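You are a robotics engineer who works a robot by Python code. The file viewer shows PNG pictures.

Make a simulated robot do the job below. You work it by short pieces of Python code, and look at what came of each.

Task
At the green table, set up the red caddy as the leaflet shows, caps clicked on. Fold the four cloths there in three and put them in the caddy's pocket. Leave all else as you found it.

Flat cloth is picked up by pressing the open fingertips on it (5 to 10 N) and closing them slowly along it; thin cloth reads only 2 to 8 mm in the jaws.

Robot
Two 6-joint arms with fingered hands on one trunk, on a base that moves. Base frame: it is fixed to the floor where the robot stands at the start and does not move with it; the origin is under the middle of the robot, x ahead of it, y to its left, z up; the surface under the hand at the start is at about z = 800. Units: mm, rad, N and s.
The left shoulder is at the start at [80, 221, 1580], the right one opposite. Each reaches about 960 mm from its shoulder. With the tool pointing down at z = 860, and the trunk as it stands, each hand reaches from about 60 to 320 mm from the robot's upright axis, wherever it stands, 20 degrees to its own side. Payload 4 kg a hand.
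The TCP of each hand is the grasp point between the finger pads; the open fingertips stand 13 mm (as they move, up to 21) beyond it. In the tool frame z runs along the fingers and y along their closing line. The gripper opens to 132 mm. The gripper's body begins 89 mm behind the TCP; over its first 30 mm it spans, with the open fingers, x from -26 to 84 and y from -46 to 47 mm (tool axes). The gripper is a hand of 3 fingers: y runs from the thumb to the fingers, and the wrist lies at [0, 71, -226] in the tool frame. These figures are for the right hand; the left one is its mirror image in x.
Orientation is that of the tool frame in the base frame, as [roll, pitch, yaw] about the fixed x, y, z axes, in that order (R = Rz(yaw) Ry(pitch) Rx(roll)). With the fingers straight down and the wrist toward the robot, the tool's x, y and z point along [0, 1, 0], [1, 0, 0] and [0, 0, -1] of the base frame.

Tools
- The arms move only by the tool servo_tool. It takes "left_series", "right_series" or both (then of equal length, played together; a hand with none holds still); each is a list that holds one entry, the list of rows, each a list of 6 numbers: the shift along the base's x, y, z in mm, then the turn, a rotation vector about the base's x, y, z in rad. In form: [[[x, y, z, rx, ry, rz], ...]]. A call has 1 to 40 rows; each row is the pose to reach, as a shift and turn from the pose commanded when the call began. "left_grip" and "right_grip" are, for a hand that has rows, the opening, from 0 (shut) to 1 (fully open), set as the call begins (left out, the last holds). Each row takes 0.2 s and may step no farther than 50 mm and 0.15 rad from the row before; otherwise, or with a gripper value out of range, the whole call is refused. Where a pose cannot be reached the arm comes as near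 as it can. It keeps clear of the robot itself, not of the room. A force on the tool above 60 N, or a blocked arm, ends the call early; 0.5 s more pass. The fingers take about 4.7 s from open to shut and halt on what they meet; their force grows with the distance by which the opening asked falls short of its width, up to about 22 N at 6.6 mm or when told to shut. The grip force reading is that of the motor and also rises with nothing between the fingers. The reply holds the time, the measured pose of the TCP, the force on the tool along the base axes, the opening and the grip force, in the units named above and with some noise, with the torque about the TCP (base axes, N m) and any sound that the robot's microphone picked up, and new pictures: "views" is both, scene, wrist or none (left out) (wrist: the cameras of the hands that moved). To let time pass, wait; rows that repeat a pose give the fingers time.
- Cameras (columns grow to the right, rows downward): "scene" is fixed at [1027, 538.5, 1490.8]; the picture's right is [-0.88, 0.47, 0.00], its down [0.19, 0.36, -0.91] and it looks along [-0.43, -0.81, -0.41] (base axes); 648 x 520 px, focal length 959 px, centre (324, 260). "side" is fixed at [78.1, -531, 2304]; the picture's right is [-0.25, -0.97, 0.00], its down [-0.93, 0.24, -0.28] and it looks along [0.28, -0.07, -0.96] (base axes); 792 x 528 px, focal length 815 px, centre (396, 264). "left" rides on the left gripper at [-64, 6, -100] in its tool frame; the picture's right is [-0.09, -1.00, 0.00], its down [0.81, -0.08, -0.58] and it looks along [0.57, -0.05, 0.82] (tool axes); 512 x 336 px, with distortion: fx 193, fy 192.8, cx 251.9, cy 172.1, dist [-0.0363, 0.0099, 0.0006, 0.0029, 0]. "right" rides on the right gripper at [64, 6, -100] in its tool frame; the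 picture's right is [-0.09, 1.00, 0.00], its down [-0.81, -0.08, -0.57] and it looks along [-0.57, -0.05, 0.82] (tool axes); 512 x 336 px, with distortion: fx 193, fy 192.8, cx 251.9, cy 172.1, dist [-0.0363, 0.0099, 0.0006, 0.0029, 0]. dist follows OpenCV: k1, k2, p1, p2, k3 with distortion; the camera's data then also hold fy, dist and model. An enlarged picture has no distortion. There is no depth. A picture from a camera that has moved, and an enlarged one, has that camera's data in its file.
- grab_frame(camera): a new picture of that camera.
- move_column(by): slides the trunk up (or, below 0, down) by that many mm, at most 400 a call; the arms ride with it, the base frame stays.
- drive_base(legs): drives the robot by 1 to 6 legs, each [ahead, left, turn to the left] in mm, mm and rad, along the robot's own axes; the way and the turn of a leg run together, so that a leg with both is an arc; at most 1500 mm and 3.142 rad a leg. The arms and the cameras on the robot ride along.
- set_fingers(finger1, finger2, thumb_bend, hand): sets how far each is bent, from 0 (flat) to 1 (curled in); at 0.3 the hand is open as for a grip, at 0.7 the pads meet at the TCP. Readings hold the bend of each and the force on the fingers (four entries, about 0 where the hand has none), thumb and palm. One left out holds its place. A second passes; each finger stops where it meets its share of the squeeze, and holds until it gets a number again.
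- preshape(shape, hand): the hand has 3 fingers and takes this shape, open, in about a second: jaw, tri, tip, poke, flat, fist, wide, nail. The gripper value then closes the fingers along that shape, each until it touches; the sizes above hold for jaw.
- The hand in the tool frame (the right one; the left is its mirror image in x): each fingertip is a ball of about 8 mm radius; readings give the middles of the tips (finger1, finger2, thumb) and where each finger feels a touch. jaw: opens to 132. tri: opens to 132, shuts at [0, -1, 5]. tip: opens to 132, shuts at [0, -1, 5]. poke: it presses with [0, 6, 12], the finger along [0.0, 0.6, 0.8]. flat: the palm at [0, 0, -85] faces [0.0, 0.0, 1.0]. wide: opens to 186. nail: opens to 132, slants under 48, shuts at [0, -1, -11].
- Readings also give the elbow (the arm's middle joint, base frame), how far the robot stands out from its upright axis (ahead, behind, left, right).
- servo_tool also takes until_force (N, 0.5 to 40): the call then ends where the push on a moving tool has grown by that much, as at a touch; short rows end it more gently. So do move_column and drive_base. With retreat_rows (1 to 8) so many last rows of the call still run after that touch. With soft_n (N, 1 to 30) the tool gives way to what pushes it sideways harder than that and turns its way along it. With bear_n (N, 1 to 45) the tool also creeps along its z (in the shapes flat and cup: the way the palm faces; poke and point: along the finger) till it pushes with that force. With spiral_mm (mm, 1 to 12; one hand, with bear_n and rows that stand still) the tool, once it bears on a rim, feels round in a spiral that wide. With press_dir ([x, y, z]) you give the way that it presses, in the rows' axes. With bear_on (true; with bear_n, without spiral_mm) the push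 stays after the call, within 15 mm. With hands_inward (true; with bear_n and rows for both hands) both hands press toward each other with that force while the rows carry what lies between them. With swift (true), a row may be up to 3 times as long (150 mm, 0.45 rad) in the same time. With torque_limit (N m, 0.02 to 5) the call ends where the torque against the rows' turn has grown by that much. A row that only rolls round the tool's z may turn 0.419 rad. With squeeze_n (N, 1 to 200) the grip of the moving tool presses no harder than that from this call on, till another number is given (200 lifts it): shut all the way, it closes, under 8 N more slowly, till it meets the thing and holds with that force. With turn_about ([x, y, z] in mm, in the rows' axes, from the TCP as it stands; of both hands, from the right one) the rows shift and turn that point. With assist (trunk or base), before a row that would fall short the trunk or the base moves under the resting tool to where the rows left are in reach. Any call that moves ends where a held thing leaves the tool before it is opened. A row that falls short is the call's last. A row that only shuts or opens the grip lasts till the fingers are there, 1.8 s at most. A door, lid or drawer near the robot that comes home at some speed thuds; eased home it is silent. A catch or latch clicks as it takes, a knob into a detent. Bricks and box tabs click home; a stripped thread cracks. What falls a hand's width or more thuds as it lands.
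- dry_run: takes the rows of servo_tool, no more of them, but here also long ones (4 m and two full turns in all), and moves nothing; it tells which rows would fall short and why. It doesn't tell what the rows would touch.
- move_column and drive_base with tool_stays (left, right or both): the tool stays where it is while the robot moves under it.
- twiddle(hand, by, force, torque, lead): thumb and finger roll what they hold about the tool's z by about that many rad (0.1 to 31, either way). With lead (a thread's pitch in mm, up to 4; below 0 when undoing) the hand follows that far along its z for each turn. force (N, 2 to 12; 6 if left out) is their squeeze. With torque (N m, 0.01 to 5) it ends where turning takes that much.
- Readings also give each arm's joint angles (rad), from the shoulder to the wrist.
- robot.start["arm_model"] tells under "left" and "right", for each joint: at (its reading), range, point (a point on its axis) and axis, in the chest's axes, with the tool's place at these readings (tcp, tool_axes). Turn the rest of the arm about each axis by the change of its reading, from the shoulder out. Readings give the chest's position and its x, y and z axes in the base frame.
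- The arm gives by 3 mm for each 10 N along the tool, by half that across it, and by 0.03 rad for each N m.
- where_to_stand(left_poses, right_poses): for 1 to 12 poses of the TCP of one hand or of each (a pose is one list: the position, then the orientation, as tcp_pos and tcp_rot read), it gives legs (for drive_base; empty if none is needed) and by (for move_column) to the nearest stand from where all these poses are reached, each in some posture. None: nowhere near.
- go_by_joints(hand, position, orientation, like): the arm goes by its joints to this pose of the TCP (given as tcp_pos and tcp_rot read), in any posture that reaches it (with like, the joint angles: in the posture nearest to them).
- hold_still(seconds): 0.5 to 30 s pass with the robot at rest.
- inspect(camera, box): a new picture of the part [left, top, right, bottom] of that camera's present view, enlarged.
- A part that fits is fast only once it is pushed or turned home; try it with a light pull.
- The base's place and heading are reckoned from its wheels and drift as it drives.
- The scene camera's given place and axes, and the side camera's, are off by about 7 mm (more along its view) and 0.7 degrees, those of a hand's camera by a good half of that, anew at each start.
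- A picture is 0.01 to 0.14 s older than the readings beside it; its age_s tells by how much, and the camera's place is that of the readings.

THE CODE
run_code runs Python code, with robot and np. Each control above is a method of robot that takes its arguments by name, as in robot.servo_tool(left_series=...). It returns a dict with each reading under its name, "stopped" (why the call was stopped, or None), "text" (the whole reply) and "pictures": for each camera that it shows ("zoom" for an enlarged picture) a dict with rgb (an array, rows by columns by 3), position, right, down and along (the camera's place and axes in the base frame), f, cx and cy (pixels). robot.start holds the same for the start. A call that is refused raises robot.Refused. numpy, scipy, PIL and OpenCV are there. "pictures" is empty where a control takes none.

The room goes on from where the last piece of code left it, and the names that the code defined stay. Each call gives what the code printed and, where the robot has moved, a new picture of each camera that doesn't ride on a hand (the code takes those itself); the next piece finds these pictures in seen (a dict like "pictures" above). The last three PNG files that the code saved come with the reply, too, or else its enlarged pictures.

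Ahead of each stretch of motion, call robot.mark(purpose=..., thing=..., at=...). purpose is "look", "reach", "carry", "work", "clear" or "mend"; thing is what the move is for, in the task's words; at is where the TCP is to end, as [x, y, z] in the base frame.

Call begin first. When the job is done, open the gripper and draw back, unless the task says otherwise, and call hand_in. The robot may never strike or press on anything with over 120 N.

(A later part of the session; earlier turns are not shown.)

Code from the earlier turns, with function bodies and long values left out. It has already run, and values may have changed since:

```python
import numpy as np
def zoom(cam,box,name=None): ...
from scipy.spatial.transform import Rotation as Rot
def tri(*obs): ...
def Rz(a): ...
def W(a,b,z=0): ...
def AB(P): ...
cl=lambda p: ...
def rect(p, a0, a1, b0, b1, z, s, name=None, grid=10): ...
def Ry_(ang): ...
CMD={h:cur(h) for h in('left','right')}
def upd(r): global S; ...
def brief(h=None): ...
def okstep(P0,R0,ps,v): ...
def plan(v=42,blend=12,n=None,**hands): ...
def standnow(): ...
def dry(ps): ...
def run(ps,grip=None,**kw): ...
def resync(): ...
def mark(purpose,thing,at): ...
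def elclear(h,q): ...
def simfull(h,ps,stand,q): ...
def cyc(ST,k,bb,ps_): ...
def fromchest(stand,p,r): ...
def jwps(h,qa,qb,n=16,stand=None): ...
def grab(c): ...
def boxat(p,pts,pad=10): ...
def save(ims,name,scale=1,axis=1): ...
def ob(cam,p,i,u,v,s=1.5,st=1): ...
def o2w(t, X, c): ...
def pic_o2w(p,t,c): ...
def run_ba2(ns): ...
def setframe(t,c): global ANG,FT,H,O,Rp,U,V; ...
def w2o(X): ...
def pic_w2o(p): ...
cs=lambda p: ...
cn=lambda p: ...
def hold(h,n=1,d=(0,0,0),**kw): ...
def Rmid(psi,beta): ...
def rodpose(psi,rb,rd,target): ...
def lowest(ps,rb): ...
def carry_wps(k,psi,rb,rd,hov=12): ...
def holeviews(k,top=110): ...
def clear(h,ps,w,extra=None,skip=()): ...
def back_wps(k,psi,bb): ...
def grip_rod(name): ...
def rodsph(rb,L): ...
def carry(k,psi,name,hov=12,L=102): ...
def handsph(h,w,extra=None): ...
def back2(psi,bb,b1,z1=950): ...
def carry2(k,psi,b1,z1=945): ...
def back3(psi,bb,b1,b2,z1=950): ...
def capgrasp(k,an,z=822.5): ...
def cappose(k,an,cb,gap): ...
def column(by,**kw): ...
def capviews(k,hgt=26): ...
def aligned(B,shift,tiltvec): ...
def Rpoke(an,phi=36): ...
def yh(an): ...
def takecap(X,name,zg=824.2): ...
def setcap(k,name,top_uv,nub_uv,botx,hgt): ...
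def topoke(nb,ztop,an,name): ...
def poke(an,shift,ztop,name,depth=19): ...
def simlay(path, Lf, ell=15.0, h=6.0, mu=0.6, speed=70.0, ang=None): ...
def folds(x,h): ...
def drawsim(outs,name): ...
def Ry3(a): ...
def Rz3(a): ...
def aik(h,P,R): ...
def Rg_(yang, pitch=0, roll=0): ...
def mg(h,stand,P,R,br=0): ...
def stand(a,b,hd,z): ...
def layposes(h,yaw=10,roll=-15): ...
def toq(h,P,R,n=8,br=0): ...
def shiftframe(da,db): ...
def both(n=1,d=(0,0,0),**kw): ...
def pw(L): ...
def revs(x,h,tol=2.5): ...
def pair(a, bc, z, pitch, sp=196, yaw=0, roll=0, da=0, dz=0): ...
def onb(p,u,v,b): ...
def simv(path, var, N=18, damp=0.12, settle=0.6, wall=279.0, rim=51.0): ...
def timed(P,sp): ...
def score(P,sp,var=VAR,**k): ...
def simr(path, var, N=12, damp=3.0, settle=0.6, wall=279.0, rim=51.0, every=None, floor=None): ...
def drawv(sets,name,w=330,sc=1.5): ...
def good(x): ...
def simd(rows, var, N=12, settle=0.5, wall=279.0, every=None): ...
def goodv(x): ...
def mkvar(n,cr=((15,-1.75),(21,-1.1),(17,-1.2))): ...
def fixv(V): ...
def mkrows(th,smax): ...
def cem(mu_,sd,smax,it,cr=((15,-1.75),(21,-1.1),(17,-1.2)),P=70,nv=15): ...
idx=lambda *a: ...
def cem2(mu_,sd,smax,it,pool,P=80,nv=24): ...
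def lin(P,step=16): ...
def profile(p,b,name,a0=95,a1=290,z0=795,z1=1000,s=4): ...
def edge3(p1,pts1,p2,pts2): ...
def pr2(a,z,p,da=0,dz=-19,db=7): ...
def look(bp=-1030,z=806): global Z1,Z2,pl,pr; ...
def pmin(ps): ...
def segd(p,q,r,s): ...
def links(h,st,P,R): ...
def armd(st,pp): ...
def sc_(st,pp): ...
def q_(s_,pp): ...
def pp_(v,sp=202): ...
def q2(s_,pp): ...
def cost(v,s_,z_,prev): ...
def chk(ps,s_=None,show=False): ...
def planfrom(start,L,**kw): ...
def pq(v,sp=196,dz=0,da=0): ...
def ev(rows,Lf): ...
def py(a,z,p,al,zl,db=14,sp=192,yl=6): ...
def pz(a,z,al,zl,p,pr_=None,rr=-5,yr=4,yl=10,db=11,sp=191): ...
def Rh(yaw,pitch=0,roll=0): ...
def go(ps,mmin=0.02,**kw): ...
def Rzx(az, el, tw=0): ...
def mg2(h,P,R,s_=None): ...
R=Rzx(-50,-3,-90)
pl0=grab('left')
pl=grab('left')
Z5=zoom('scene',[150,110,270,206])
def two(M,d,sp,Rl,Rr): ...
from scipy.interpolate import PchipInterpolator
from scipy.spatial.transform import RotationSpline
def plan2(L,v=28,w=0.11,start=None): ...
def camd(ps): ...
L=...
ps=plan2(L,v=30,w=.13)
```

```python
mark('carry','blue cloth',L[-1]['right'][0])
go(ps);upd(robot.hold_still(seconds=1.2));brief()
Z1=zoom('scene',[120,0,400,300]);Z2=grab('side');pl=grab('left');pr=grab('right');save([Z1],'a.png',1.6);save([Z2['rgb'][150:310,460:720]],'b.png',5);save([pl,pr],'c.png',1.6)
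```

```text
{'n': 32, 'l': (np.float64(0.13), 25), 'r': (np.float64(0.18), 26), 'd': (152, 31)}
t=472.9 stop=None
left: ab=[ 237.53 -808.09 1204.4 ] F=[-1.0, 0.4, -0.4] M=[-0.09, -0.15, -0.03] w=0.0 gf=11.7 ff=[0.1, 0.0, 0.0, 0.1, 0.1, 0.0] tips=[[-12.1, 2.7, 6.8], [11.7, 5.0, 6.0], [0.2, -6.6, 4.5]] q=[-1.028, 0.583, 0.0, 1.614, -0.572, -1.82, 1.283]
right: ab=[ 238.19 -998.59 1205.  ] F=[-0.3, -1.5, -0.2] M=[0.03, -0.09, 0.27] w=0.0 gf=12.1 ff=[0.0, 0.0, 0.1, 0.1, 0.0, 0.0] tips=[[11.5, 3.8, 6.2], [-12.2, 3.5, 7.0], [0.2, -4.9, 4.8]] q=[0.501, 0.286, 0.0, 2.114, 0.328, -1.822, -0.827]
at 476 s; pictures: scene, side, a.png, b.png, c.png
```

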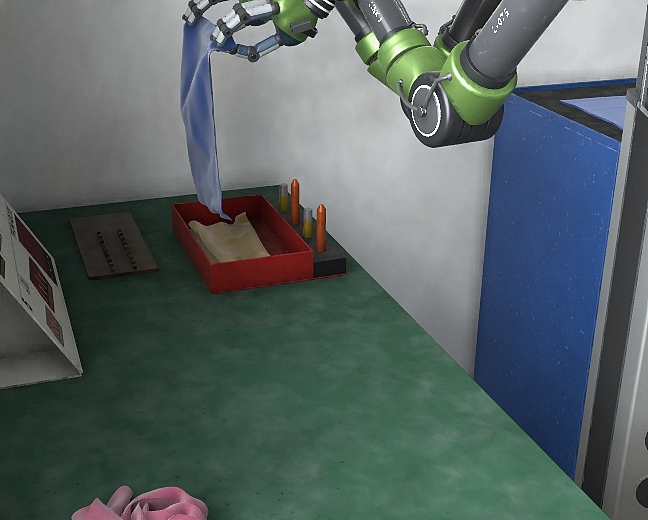

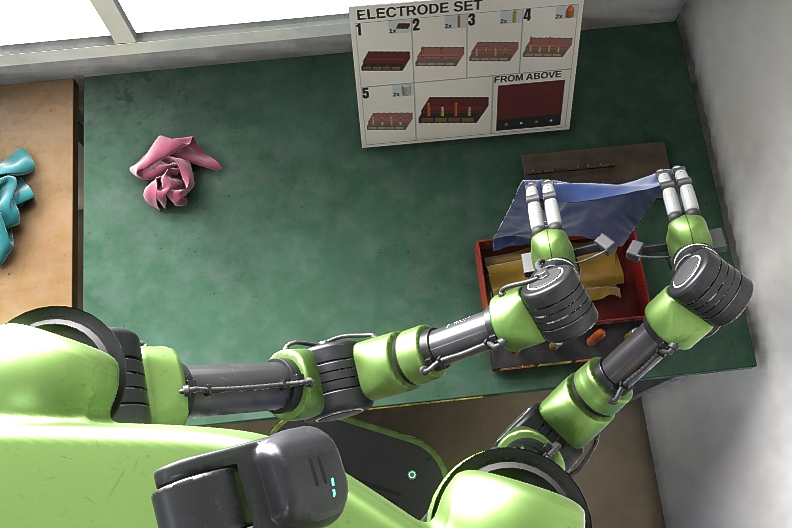

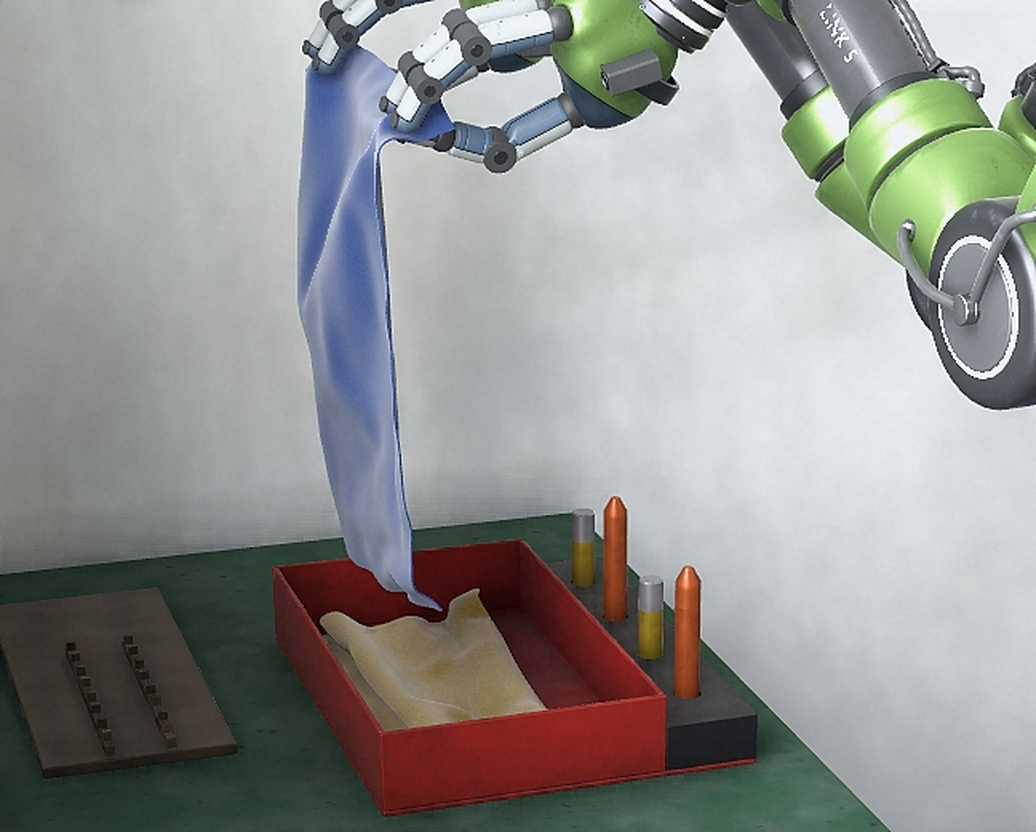

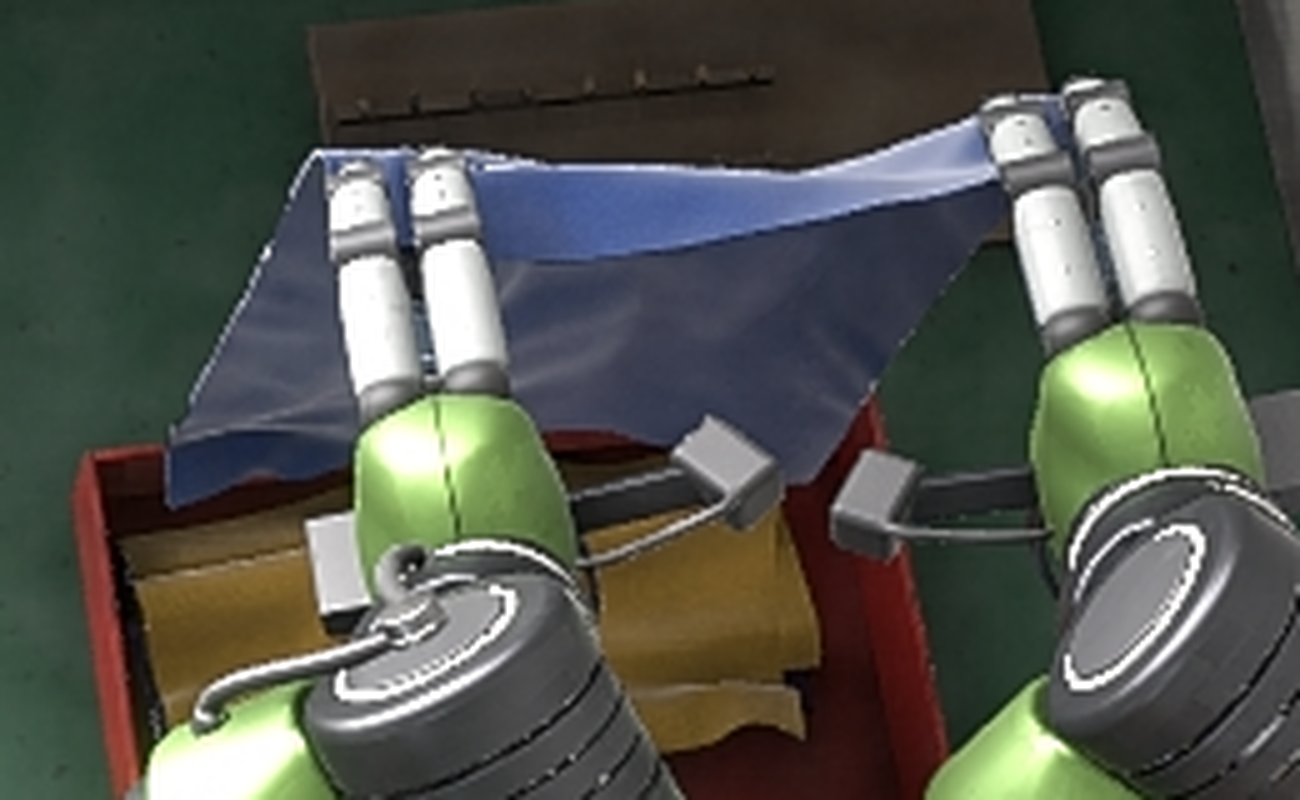

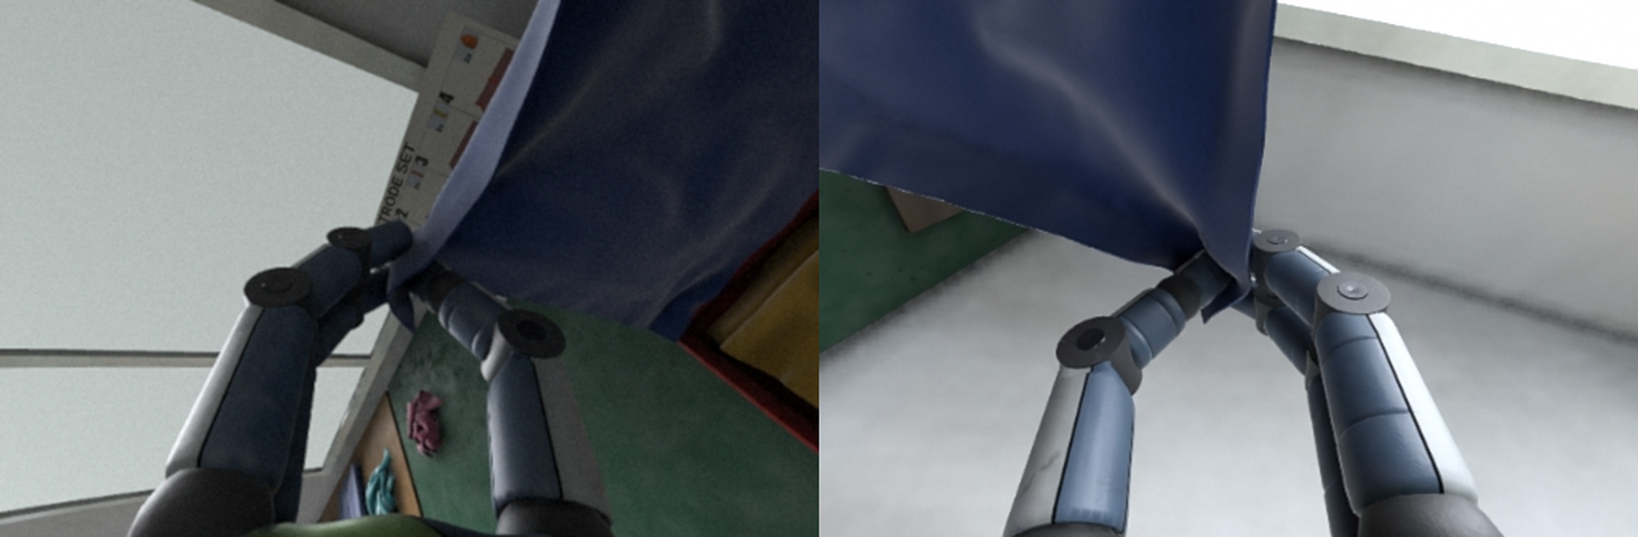

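```python
sd=cs(Z2)
for nm,(u,v),(u2,v2) in (('crease',(412,592),(170,437)),('tip',(442,611),(170,507)),('right',(347,555),(810,483)),('ynr',(478,589),(803,738)),('yfar',(325,617),(787,512))):
    X,e=tri((cn(Z1),u/1.6,v/1.6),(sd,460+u2/5,150+v2/5));print(nm,AB(X),e)
X,e=tri((cn(Z1),442/1.6,611/1.6),(cl(pl),678/1.6,341/1.6));print(AB(X),e)
Z3=zoom('scene',[165,165,285,262]);save([Z3],'a.png',2)
```

```text
crease [ 257.19 -773.8   935.7 ] [2.0, 2.0]
tip [ 237.63 -773.42  920.9 ] [0.1, 0.1]
right [  238.03 -1019.02   870.7 ] [0.7, 0.7]
ynr [  149.3 -1008.6   839.2] [1.0, 1.0]
yfar [  247.53 -1026.63   821.6 ] [7.0, 7.0]
[ 239.23 -774.7   921.  ] [2.0, 2.0]
at 479 s; pictures: a.png
```

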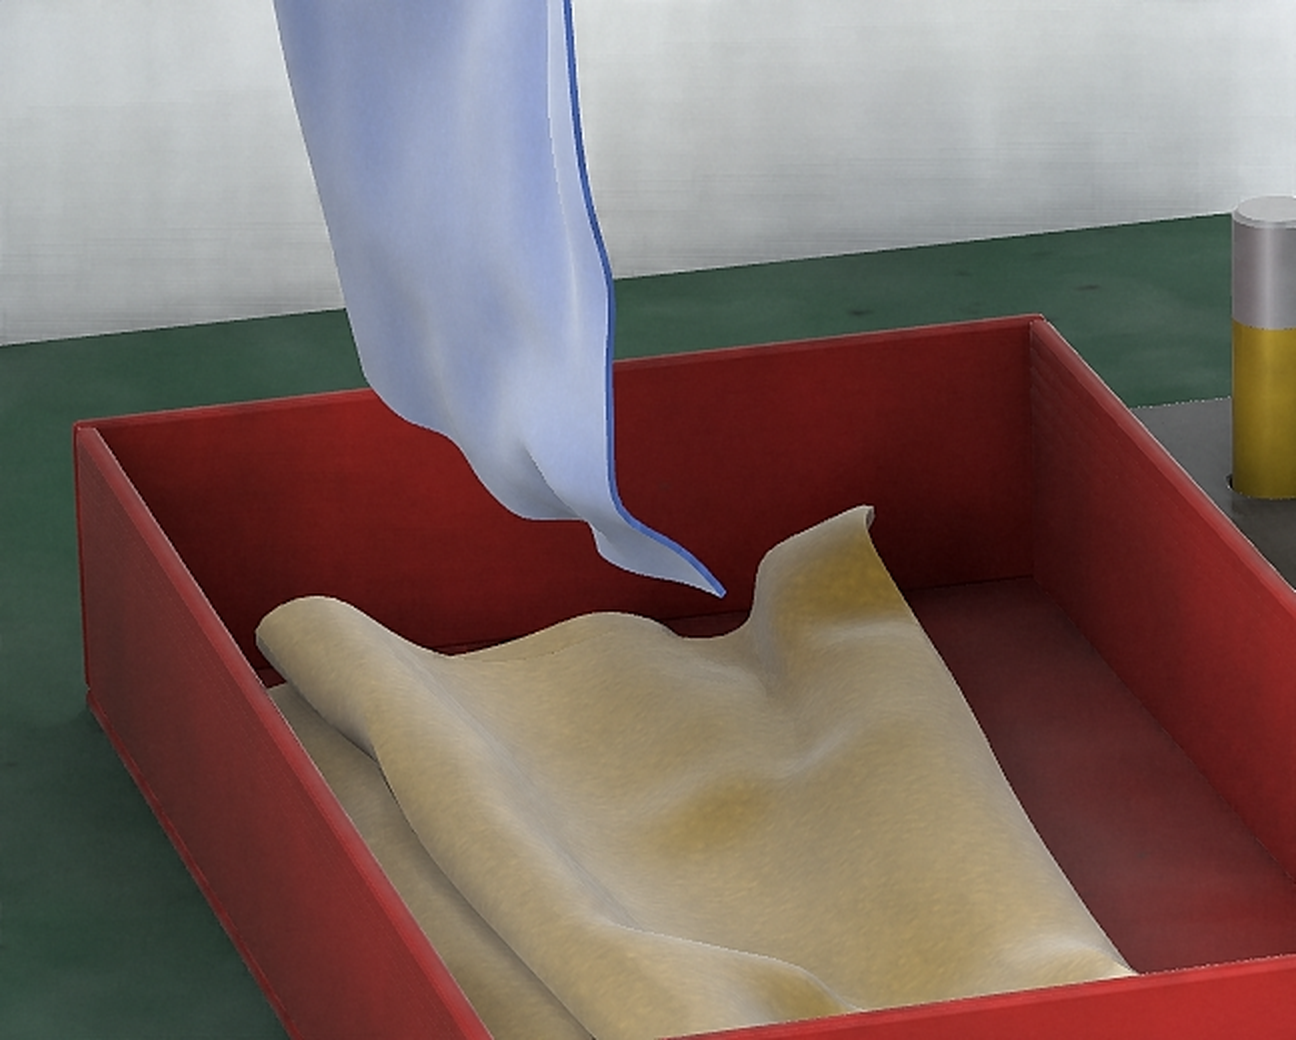

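```python
Z4=zoom('side',[480,170,680,300]);save([Z4],'a.png',2)
hem=[(723,596),(660,575),(610,562),(596,540),(588,521),(530,518),(495,502),(470,470),(450,440),(410,420),(380,398),(365,378)]
for b_ in (-780,-1000,-1020): print(onb(cn(Z3),365/2,378/2,b_))
```

```text
[ 291.1  -780.    959.56]
[  242.19 -1000.     877.69]
[  237.75 -1020.     870.24]
at 481 s; pictures: a.png
```

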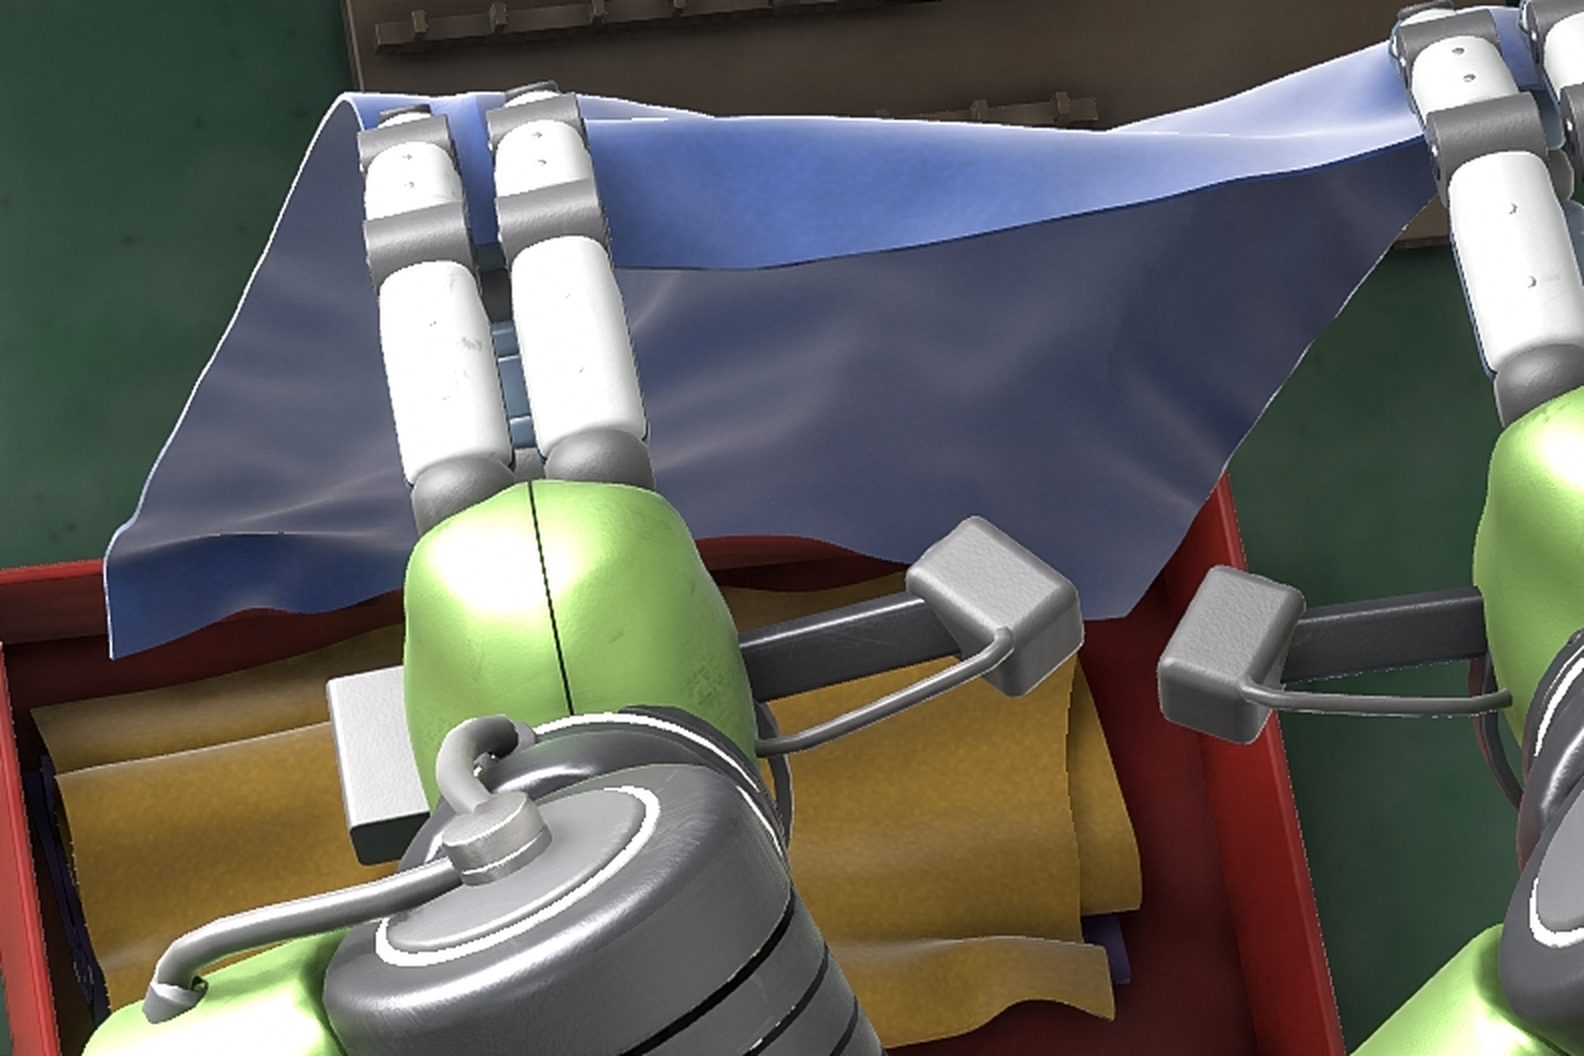

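```python
resync()
def py(a,z,p,al,zl,db=10,sp=189,yl=5):
    return {'left':(W(al,-903+sp/2+db,zl),Rg_(yl,p,-9)),'right':(W(a,-903-sp/2+db,z),Rg_(4,p,-5-min(6,p/8)))}
ST=py(254,1181,68,247,1150)
ps=plan2([py(250,1200,72,244,1176),ST],v=8);print(camd(ps))
mark('work','blue cloth',W(187,-987,1058))
go(ps);upd(robot.hold_still(seconds=1.0))
Z3=zoom('scene',[150,140,350,300]);Z4=zoom('side',[465,170,680,300]);save([Z3],'a.png',1.6);save([Z4],'b.png',1.8);brief()
```

```text
[60. 57. 55. 52. 50. 49. 48. 48. 48. 48.]
{'n': 10, 'l': (np.float64(0.19), 0), 'r': (np.float64(0.15), 9), 'd': (137, 9)}
t=486.4 stop=None
left: ab=[ 248.14 -797.66 1150.9 ] F=[0.0, 1.2, -0.8] M=[-0.19, -0.16, -0.16] w=0.0 gf=11.9 ff=[0.0, 0.1, 0.0, 0.0, 0.0, 0.0] tips=[[-12.1, 2.7, 6.8], [11.7, 5.0, 6.0], [0.2, -6.6, 4.5]] q=[-0.979, 0.524, 0.0, 1.607, -0.45, -1.792, 1.297]
right: ab=[ 253.93 -987.3  1181.  ] F=[-0.3, -1.3, 0.1] M=[0.05, -0.04, 0.25] w=0.0 gf=12.1 ff=[0.1, 0.0, 0.1, 0.0, 0.0, 0.1] tips=[[11.5, 3.8, 6.2], [-12.2, 3.5, 7.0], [0.2, -4.9, 4.8]] q=[0.424, 0.297, 0.0, 2.079, 0.218, -1.864, -0.801]
at 488 s; pictures: scene, side, a.png, b.png
```

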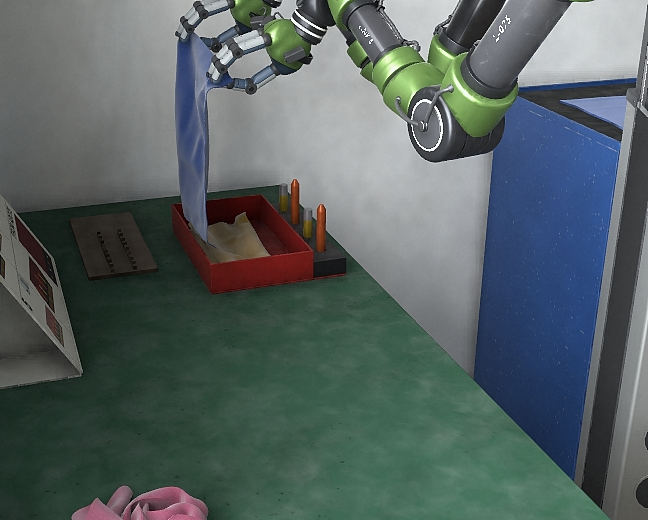

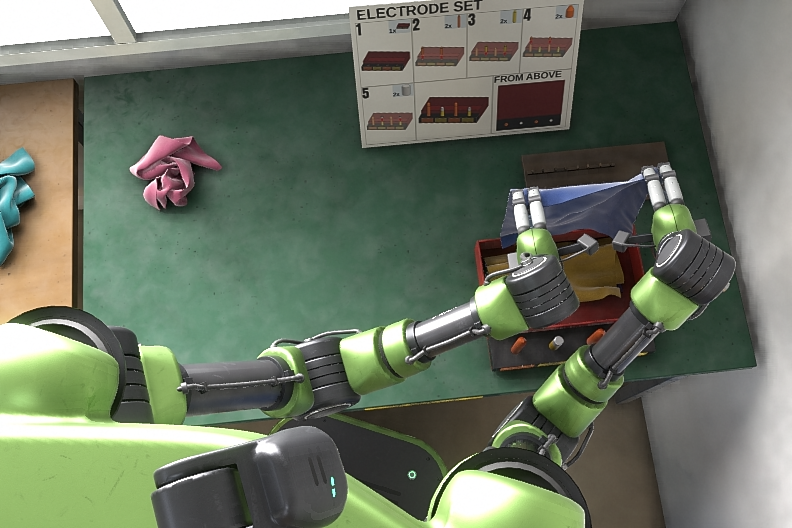

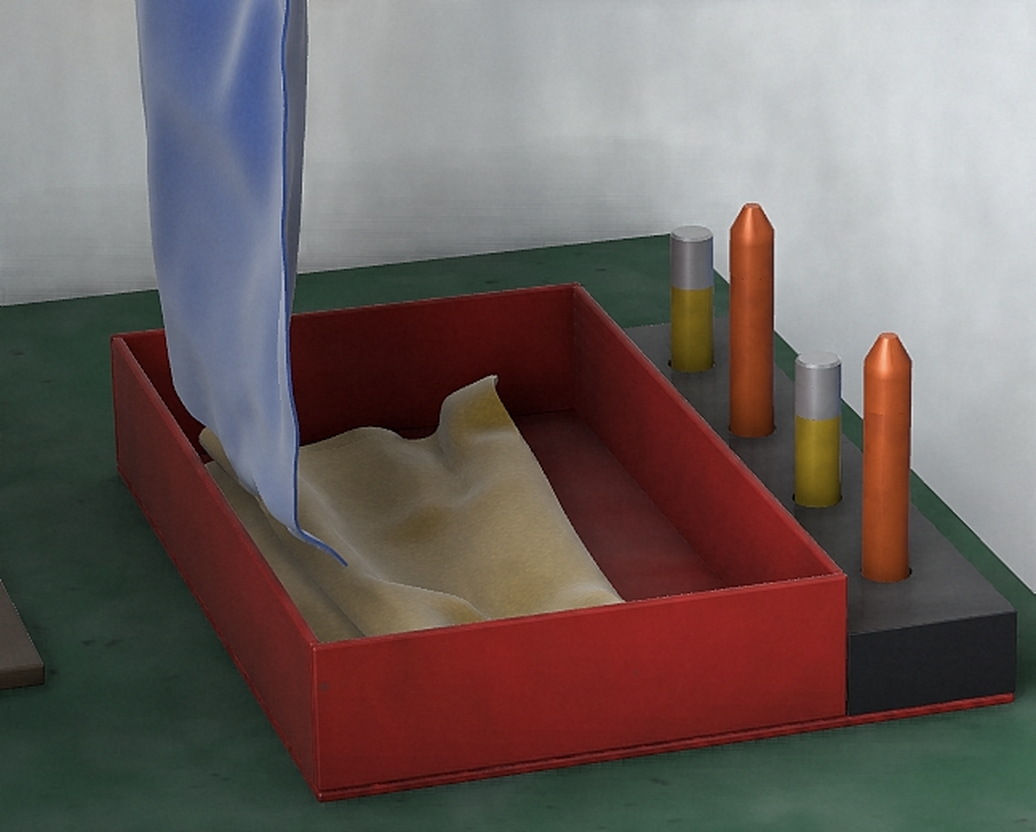

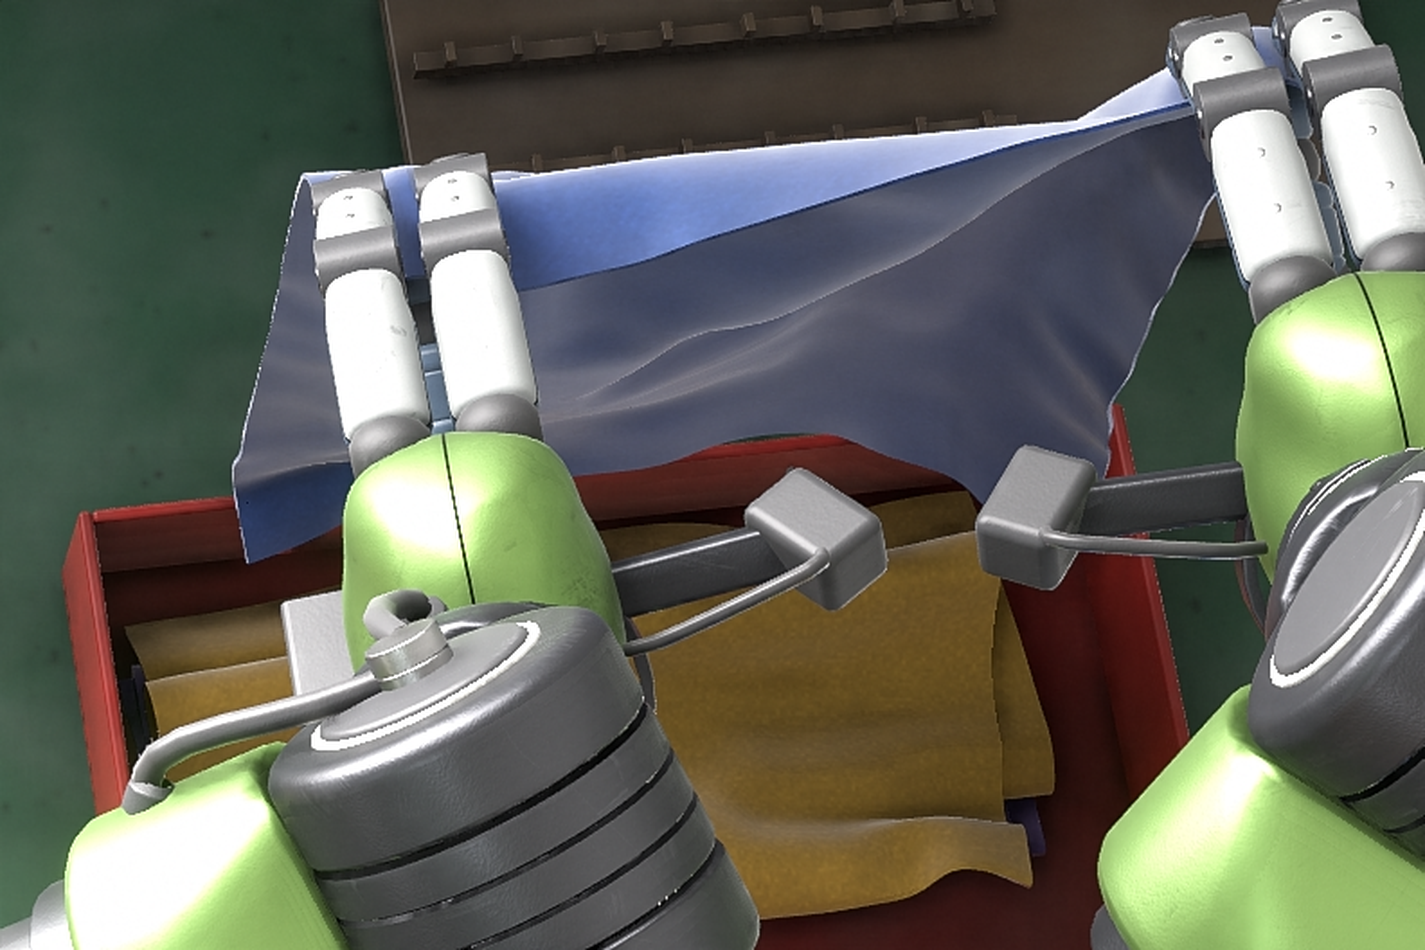

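```python
for nm,(u,v),(u2,v2) in (('crease',(298,532),(233,465)),('tip',(346,565),(248,563)),('right',(175,392),(1103,480))):
    X,e=tri((cn(Z3),u/1.6,v/1.6),(cs(Z4),u2/1.8,v2/1.8));print(nm,AB(X),e)
hem=[(u/1.6,v/1.6) for u,v in ((346,565),(298,535),(275,520),(255,497),(235,470),(222,445),(205,425),(185,410),(175,392))]
for o in edge3(cs(Z4),[(u/1.8,v/1.8) for u,v in ((600,474),(700,455),(820,434),(900,458),(970,490))],cn(Z3),hem): print(o)
```

```text
crease [ 279.4  -794.42  880.2 ] [3.7, 3.7]
tip [ 259.44 -798.94  862.8 ] [0.0, 0.0]
right [  264.31 -1050.97   833.  ] [3.5, 3.5]
(array([ 258.9, -888.9,  915.5]), np.float64(77.1))
(array([ 259.4, -915.2,  922.2]), np.float64(87.6))
(array([ 259.3, -946.2,  930.6]), np.float64(110.5))
(array([ 249.5, -965.7,  933.2]), np.float64(129.7))
(array([ 238.2, -982.3,  934.8]), np.float64(147.3))
at 488 s; pictures: none, as the robot has not moved
```

```python
ST=py(246,1183,68,241,1163,db=16)
ps=plan2([ST],v=5);go(ps);upd(robot.hold_still(seconds=1.0))
S0=grab('side');A0=grab('scene')
SW=[py(170,1165,66,166,1133,db=16,yl=3),py(177,1101,60,172,1066,db=15,yl=3),py(181,1061,54,177,1025,db=13,yl=4)]
sw={h:[p[h] for p in SW] for h in CMD};print(chk(sw,show=True),camd(sw))
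save([A0['rgb'][140:300,150:350]],'a.png',5);save([S0['rgb'][160:320,460:720]],'b.png',5)
```

```text
{'n': 5, 'l': (np.float64(0.18), 4), 'r': (np.float64(0.13), 4), 'd': (138, 0)}
[[  0.14   0.25   0.32]
 [  0.08   0.17   0.18]
 [126.02 118.15 120.44]]
{'n': 3, 'l': (np.float64(0.14), 0), 'r': (np.float64(0.08), 0), 'd': (118, 1)} [47. 47. 47.]
at 490 s; pictures: scene, side, a.png, b.png
```

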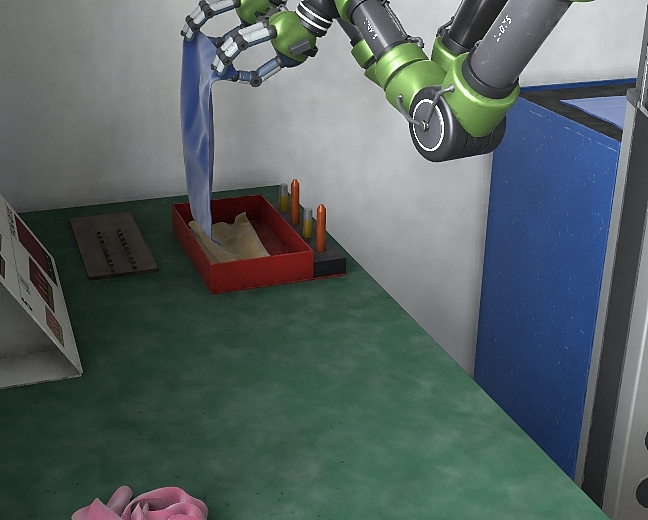

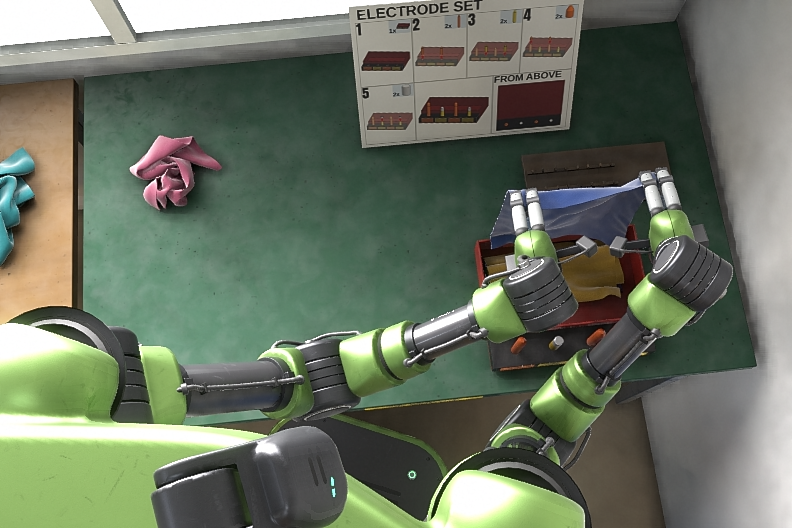

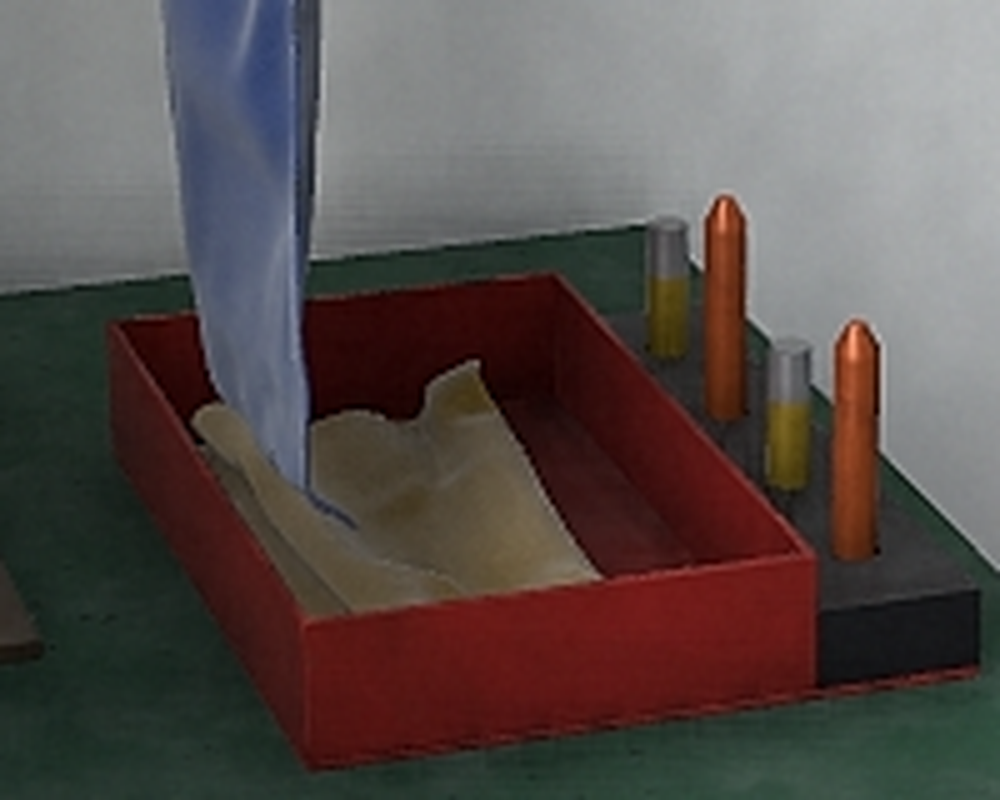

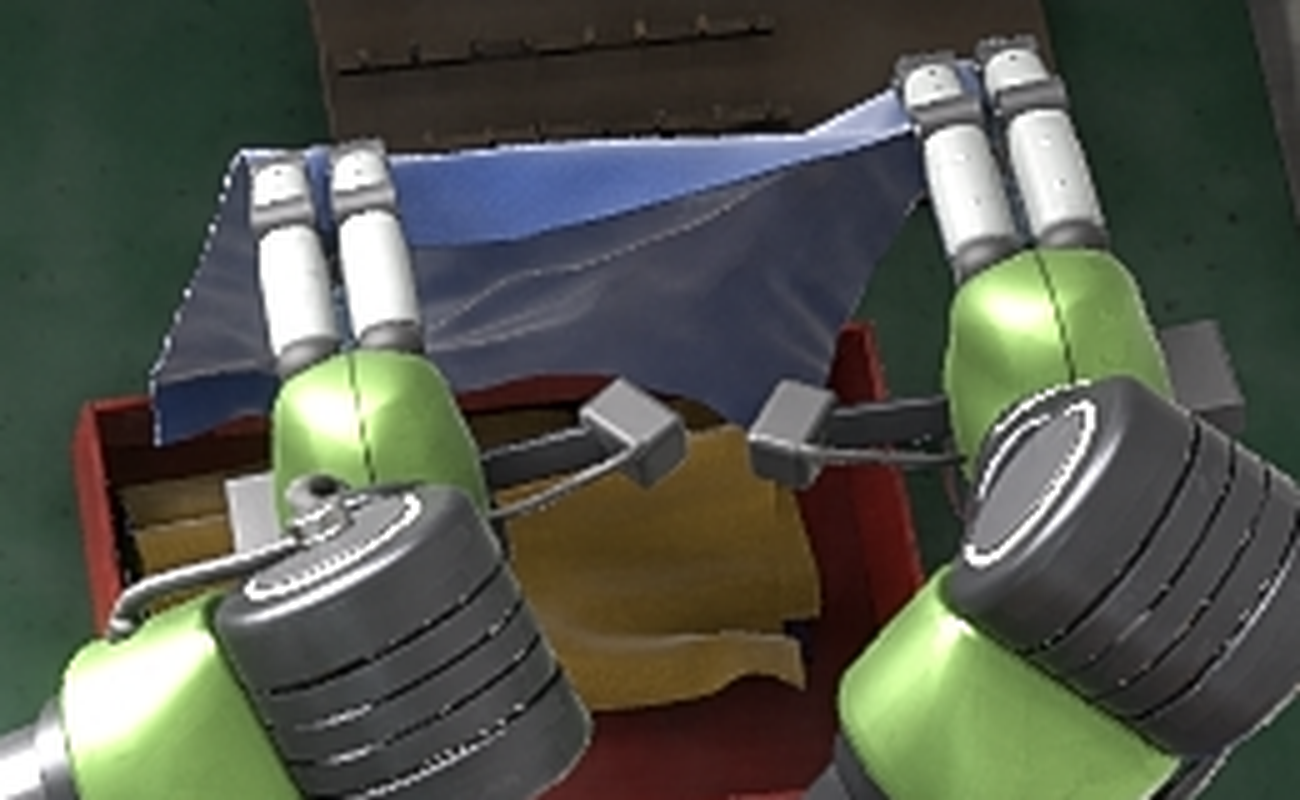

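```python
go(plan2([py(254,1183,68,242,1162,db=16,yl=2)],v=4))
SW=[py(177,1165,66,167,1133,db=16,yl=0),py(182,1101,60,172,1066,db=15,yl=0),py(184,1061,54,177,1025,db=13,yl=1)]
sw={h:[p[h] for p in SW] for h in CMD};print(camd(sw))
go(sw,swift=True);brief()
Z1=zoom('scene',[150,140,350,300]);pl=grab('left');pr=grab('right');Z2=zoom('side',[465,180,715,365]);rect(cs(Z2),120,300,-1070,-740,828,4,'a.png',grid=10);save([pl,pr],'c.png',1.6);save([Z1],'b.png',1.6)
```

```text
{'n': 4, 'l': (np.float64(0.15), 3), 'r': (np.float64(0.13), 0), 'd': (138, 3)}
[47. 47. 46.]
{'n': 3, 'l': (np.float64(0.11), 0), 'r': (np.float64(0.08), 0), 'd': (114, 1)}
Traceback (most recent call last):
  File "code243", line 4, in <module>
    go(sw,swift=True);brief()
    ~~^^^^^^^^^^^^^^^
  File "code212", line 6, in go
    assert c['d'][0]>=116,'arms near'
           ^^^^^^^^^^^^^^
AssertionError: arms near
at 492 s; pictures: scene, side
```

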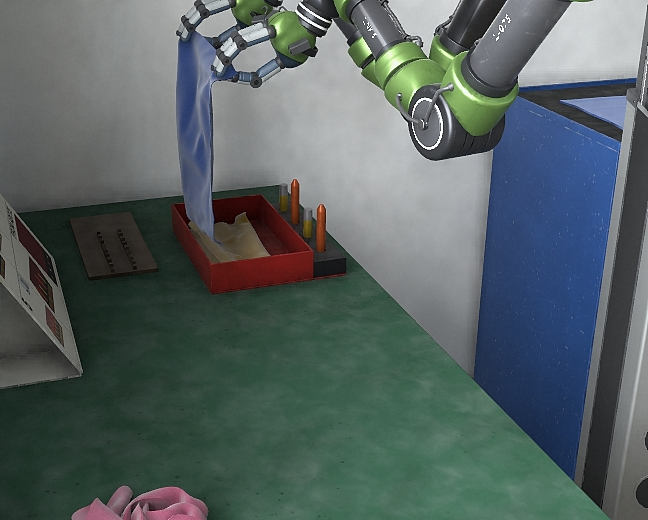

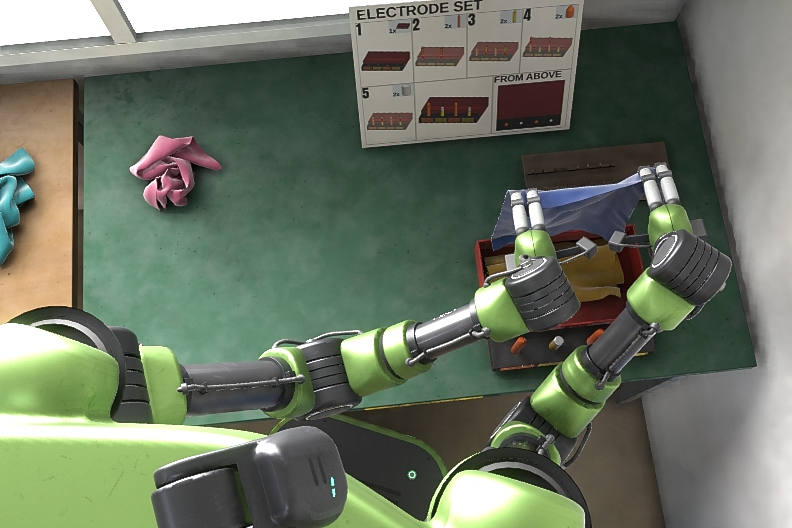

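```python
SW=[py(177,1165,66,167,1133,db=16,yl=6),py(182,1101,60,172,1066,db=15,yl=6),py(184,1061,54,177,1025,db=13,yl=6)]
for p in SW: p['left']=(p['left'][0],Rz(np.radians(-4))@p['left'][1])
sw={h:[p[h] for p in SW] for h in CMD};print(camd(sw))
go(sw,swift=True);brief()
Z1=zoom('scene',[150,140,350,300]);pl=grab('left');pr=grab('right');Z2=zoom('side',[465,180,715,365]);rect(cs(Z2),120,300,-1070,-740,828,4,'a.png',grid=10);save([pl,pr],'c.png',1.6);save([Z1],'b.png',1.6)
```

```text
[56. 54. 53.]
{'n': 3, 'l': (np.float64(0.18), 0), 'r': (np.float64(0.08), 0), 'd': (128, 1)}
t=493.9 stop=None
left: ab=[ 179.19 -795.37 1024.7 ] F=[-0.9, 2.0, 0.3] M=[-0.27, -0.11, -0.19] w=0.0 gf=12.2 ff=[0.1, 0.0, 0.1, 0.1, 0.1, 0.1] tips=[[-12.1, 2.7, 6.8], [11.7, 5.0, 6.0], [0.2, -6.2, 3.5]] q=[-1.019, 0.384, 0.0, 1.56, -0.194, -1.667, 1.401]
right: ab=[ 185.61 -984.52 1060.7 ] F=[-0.2, -1.0, -0.2] M=[0.06, -0.07, 0.17] w=0.0 gf=12.0 ff=[0.0, 0.0, 0.0, 0.0, 0.1, 0.0] tips=[[11.5, 3.8, 6.2], [-12.2, 3.5, 7.0], [0.2, -4.9, 4.8]] q=[0.456, 0.115, 0.0, 2.049, 0.037, -1.826, -0.92]
at 497 s; pictures: scene, side, a.png, c.png, b.png
```

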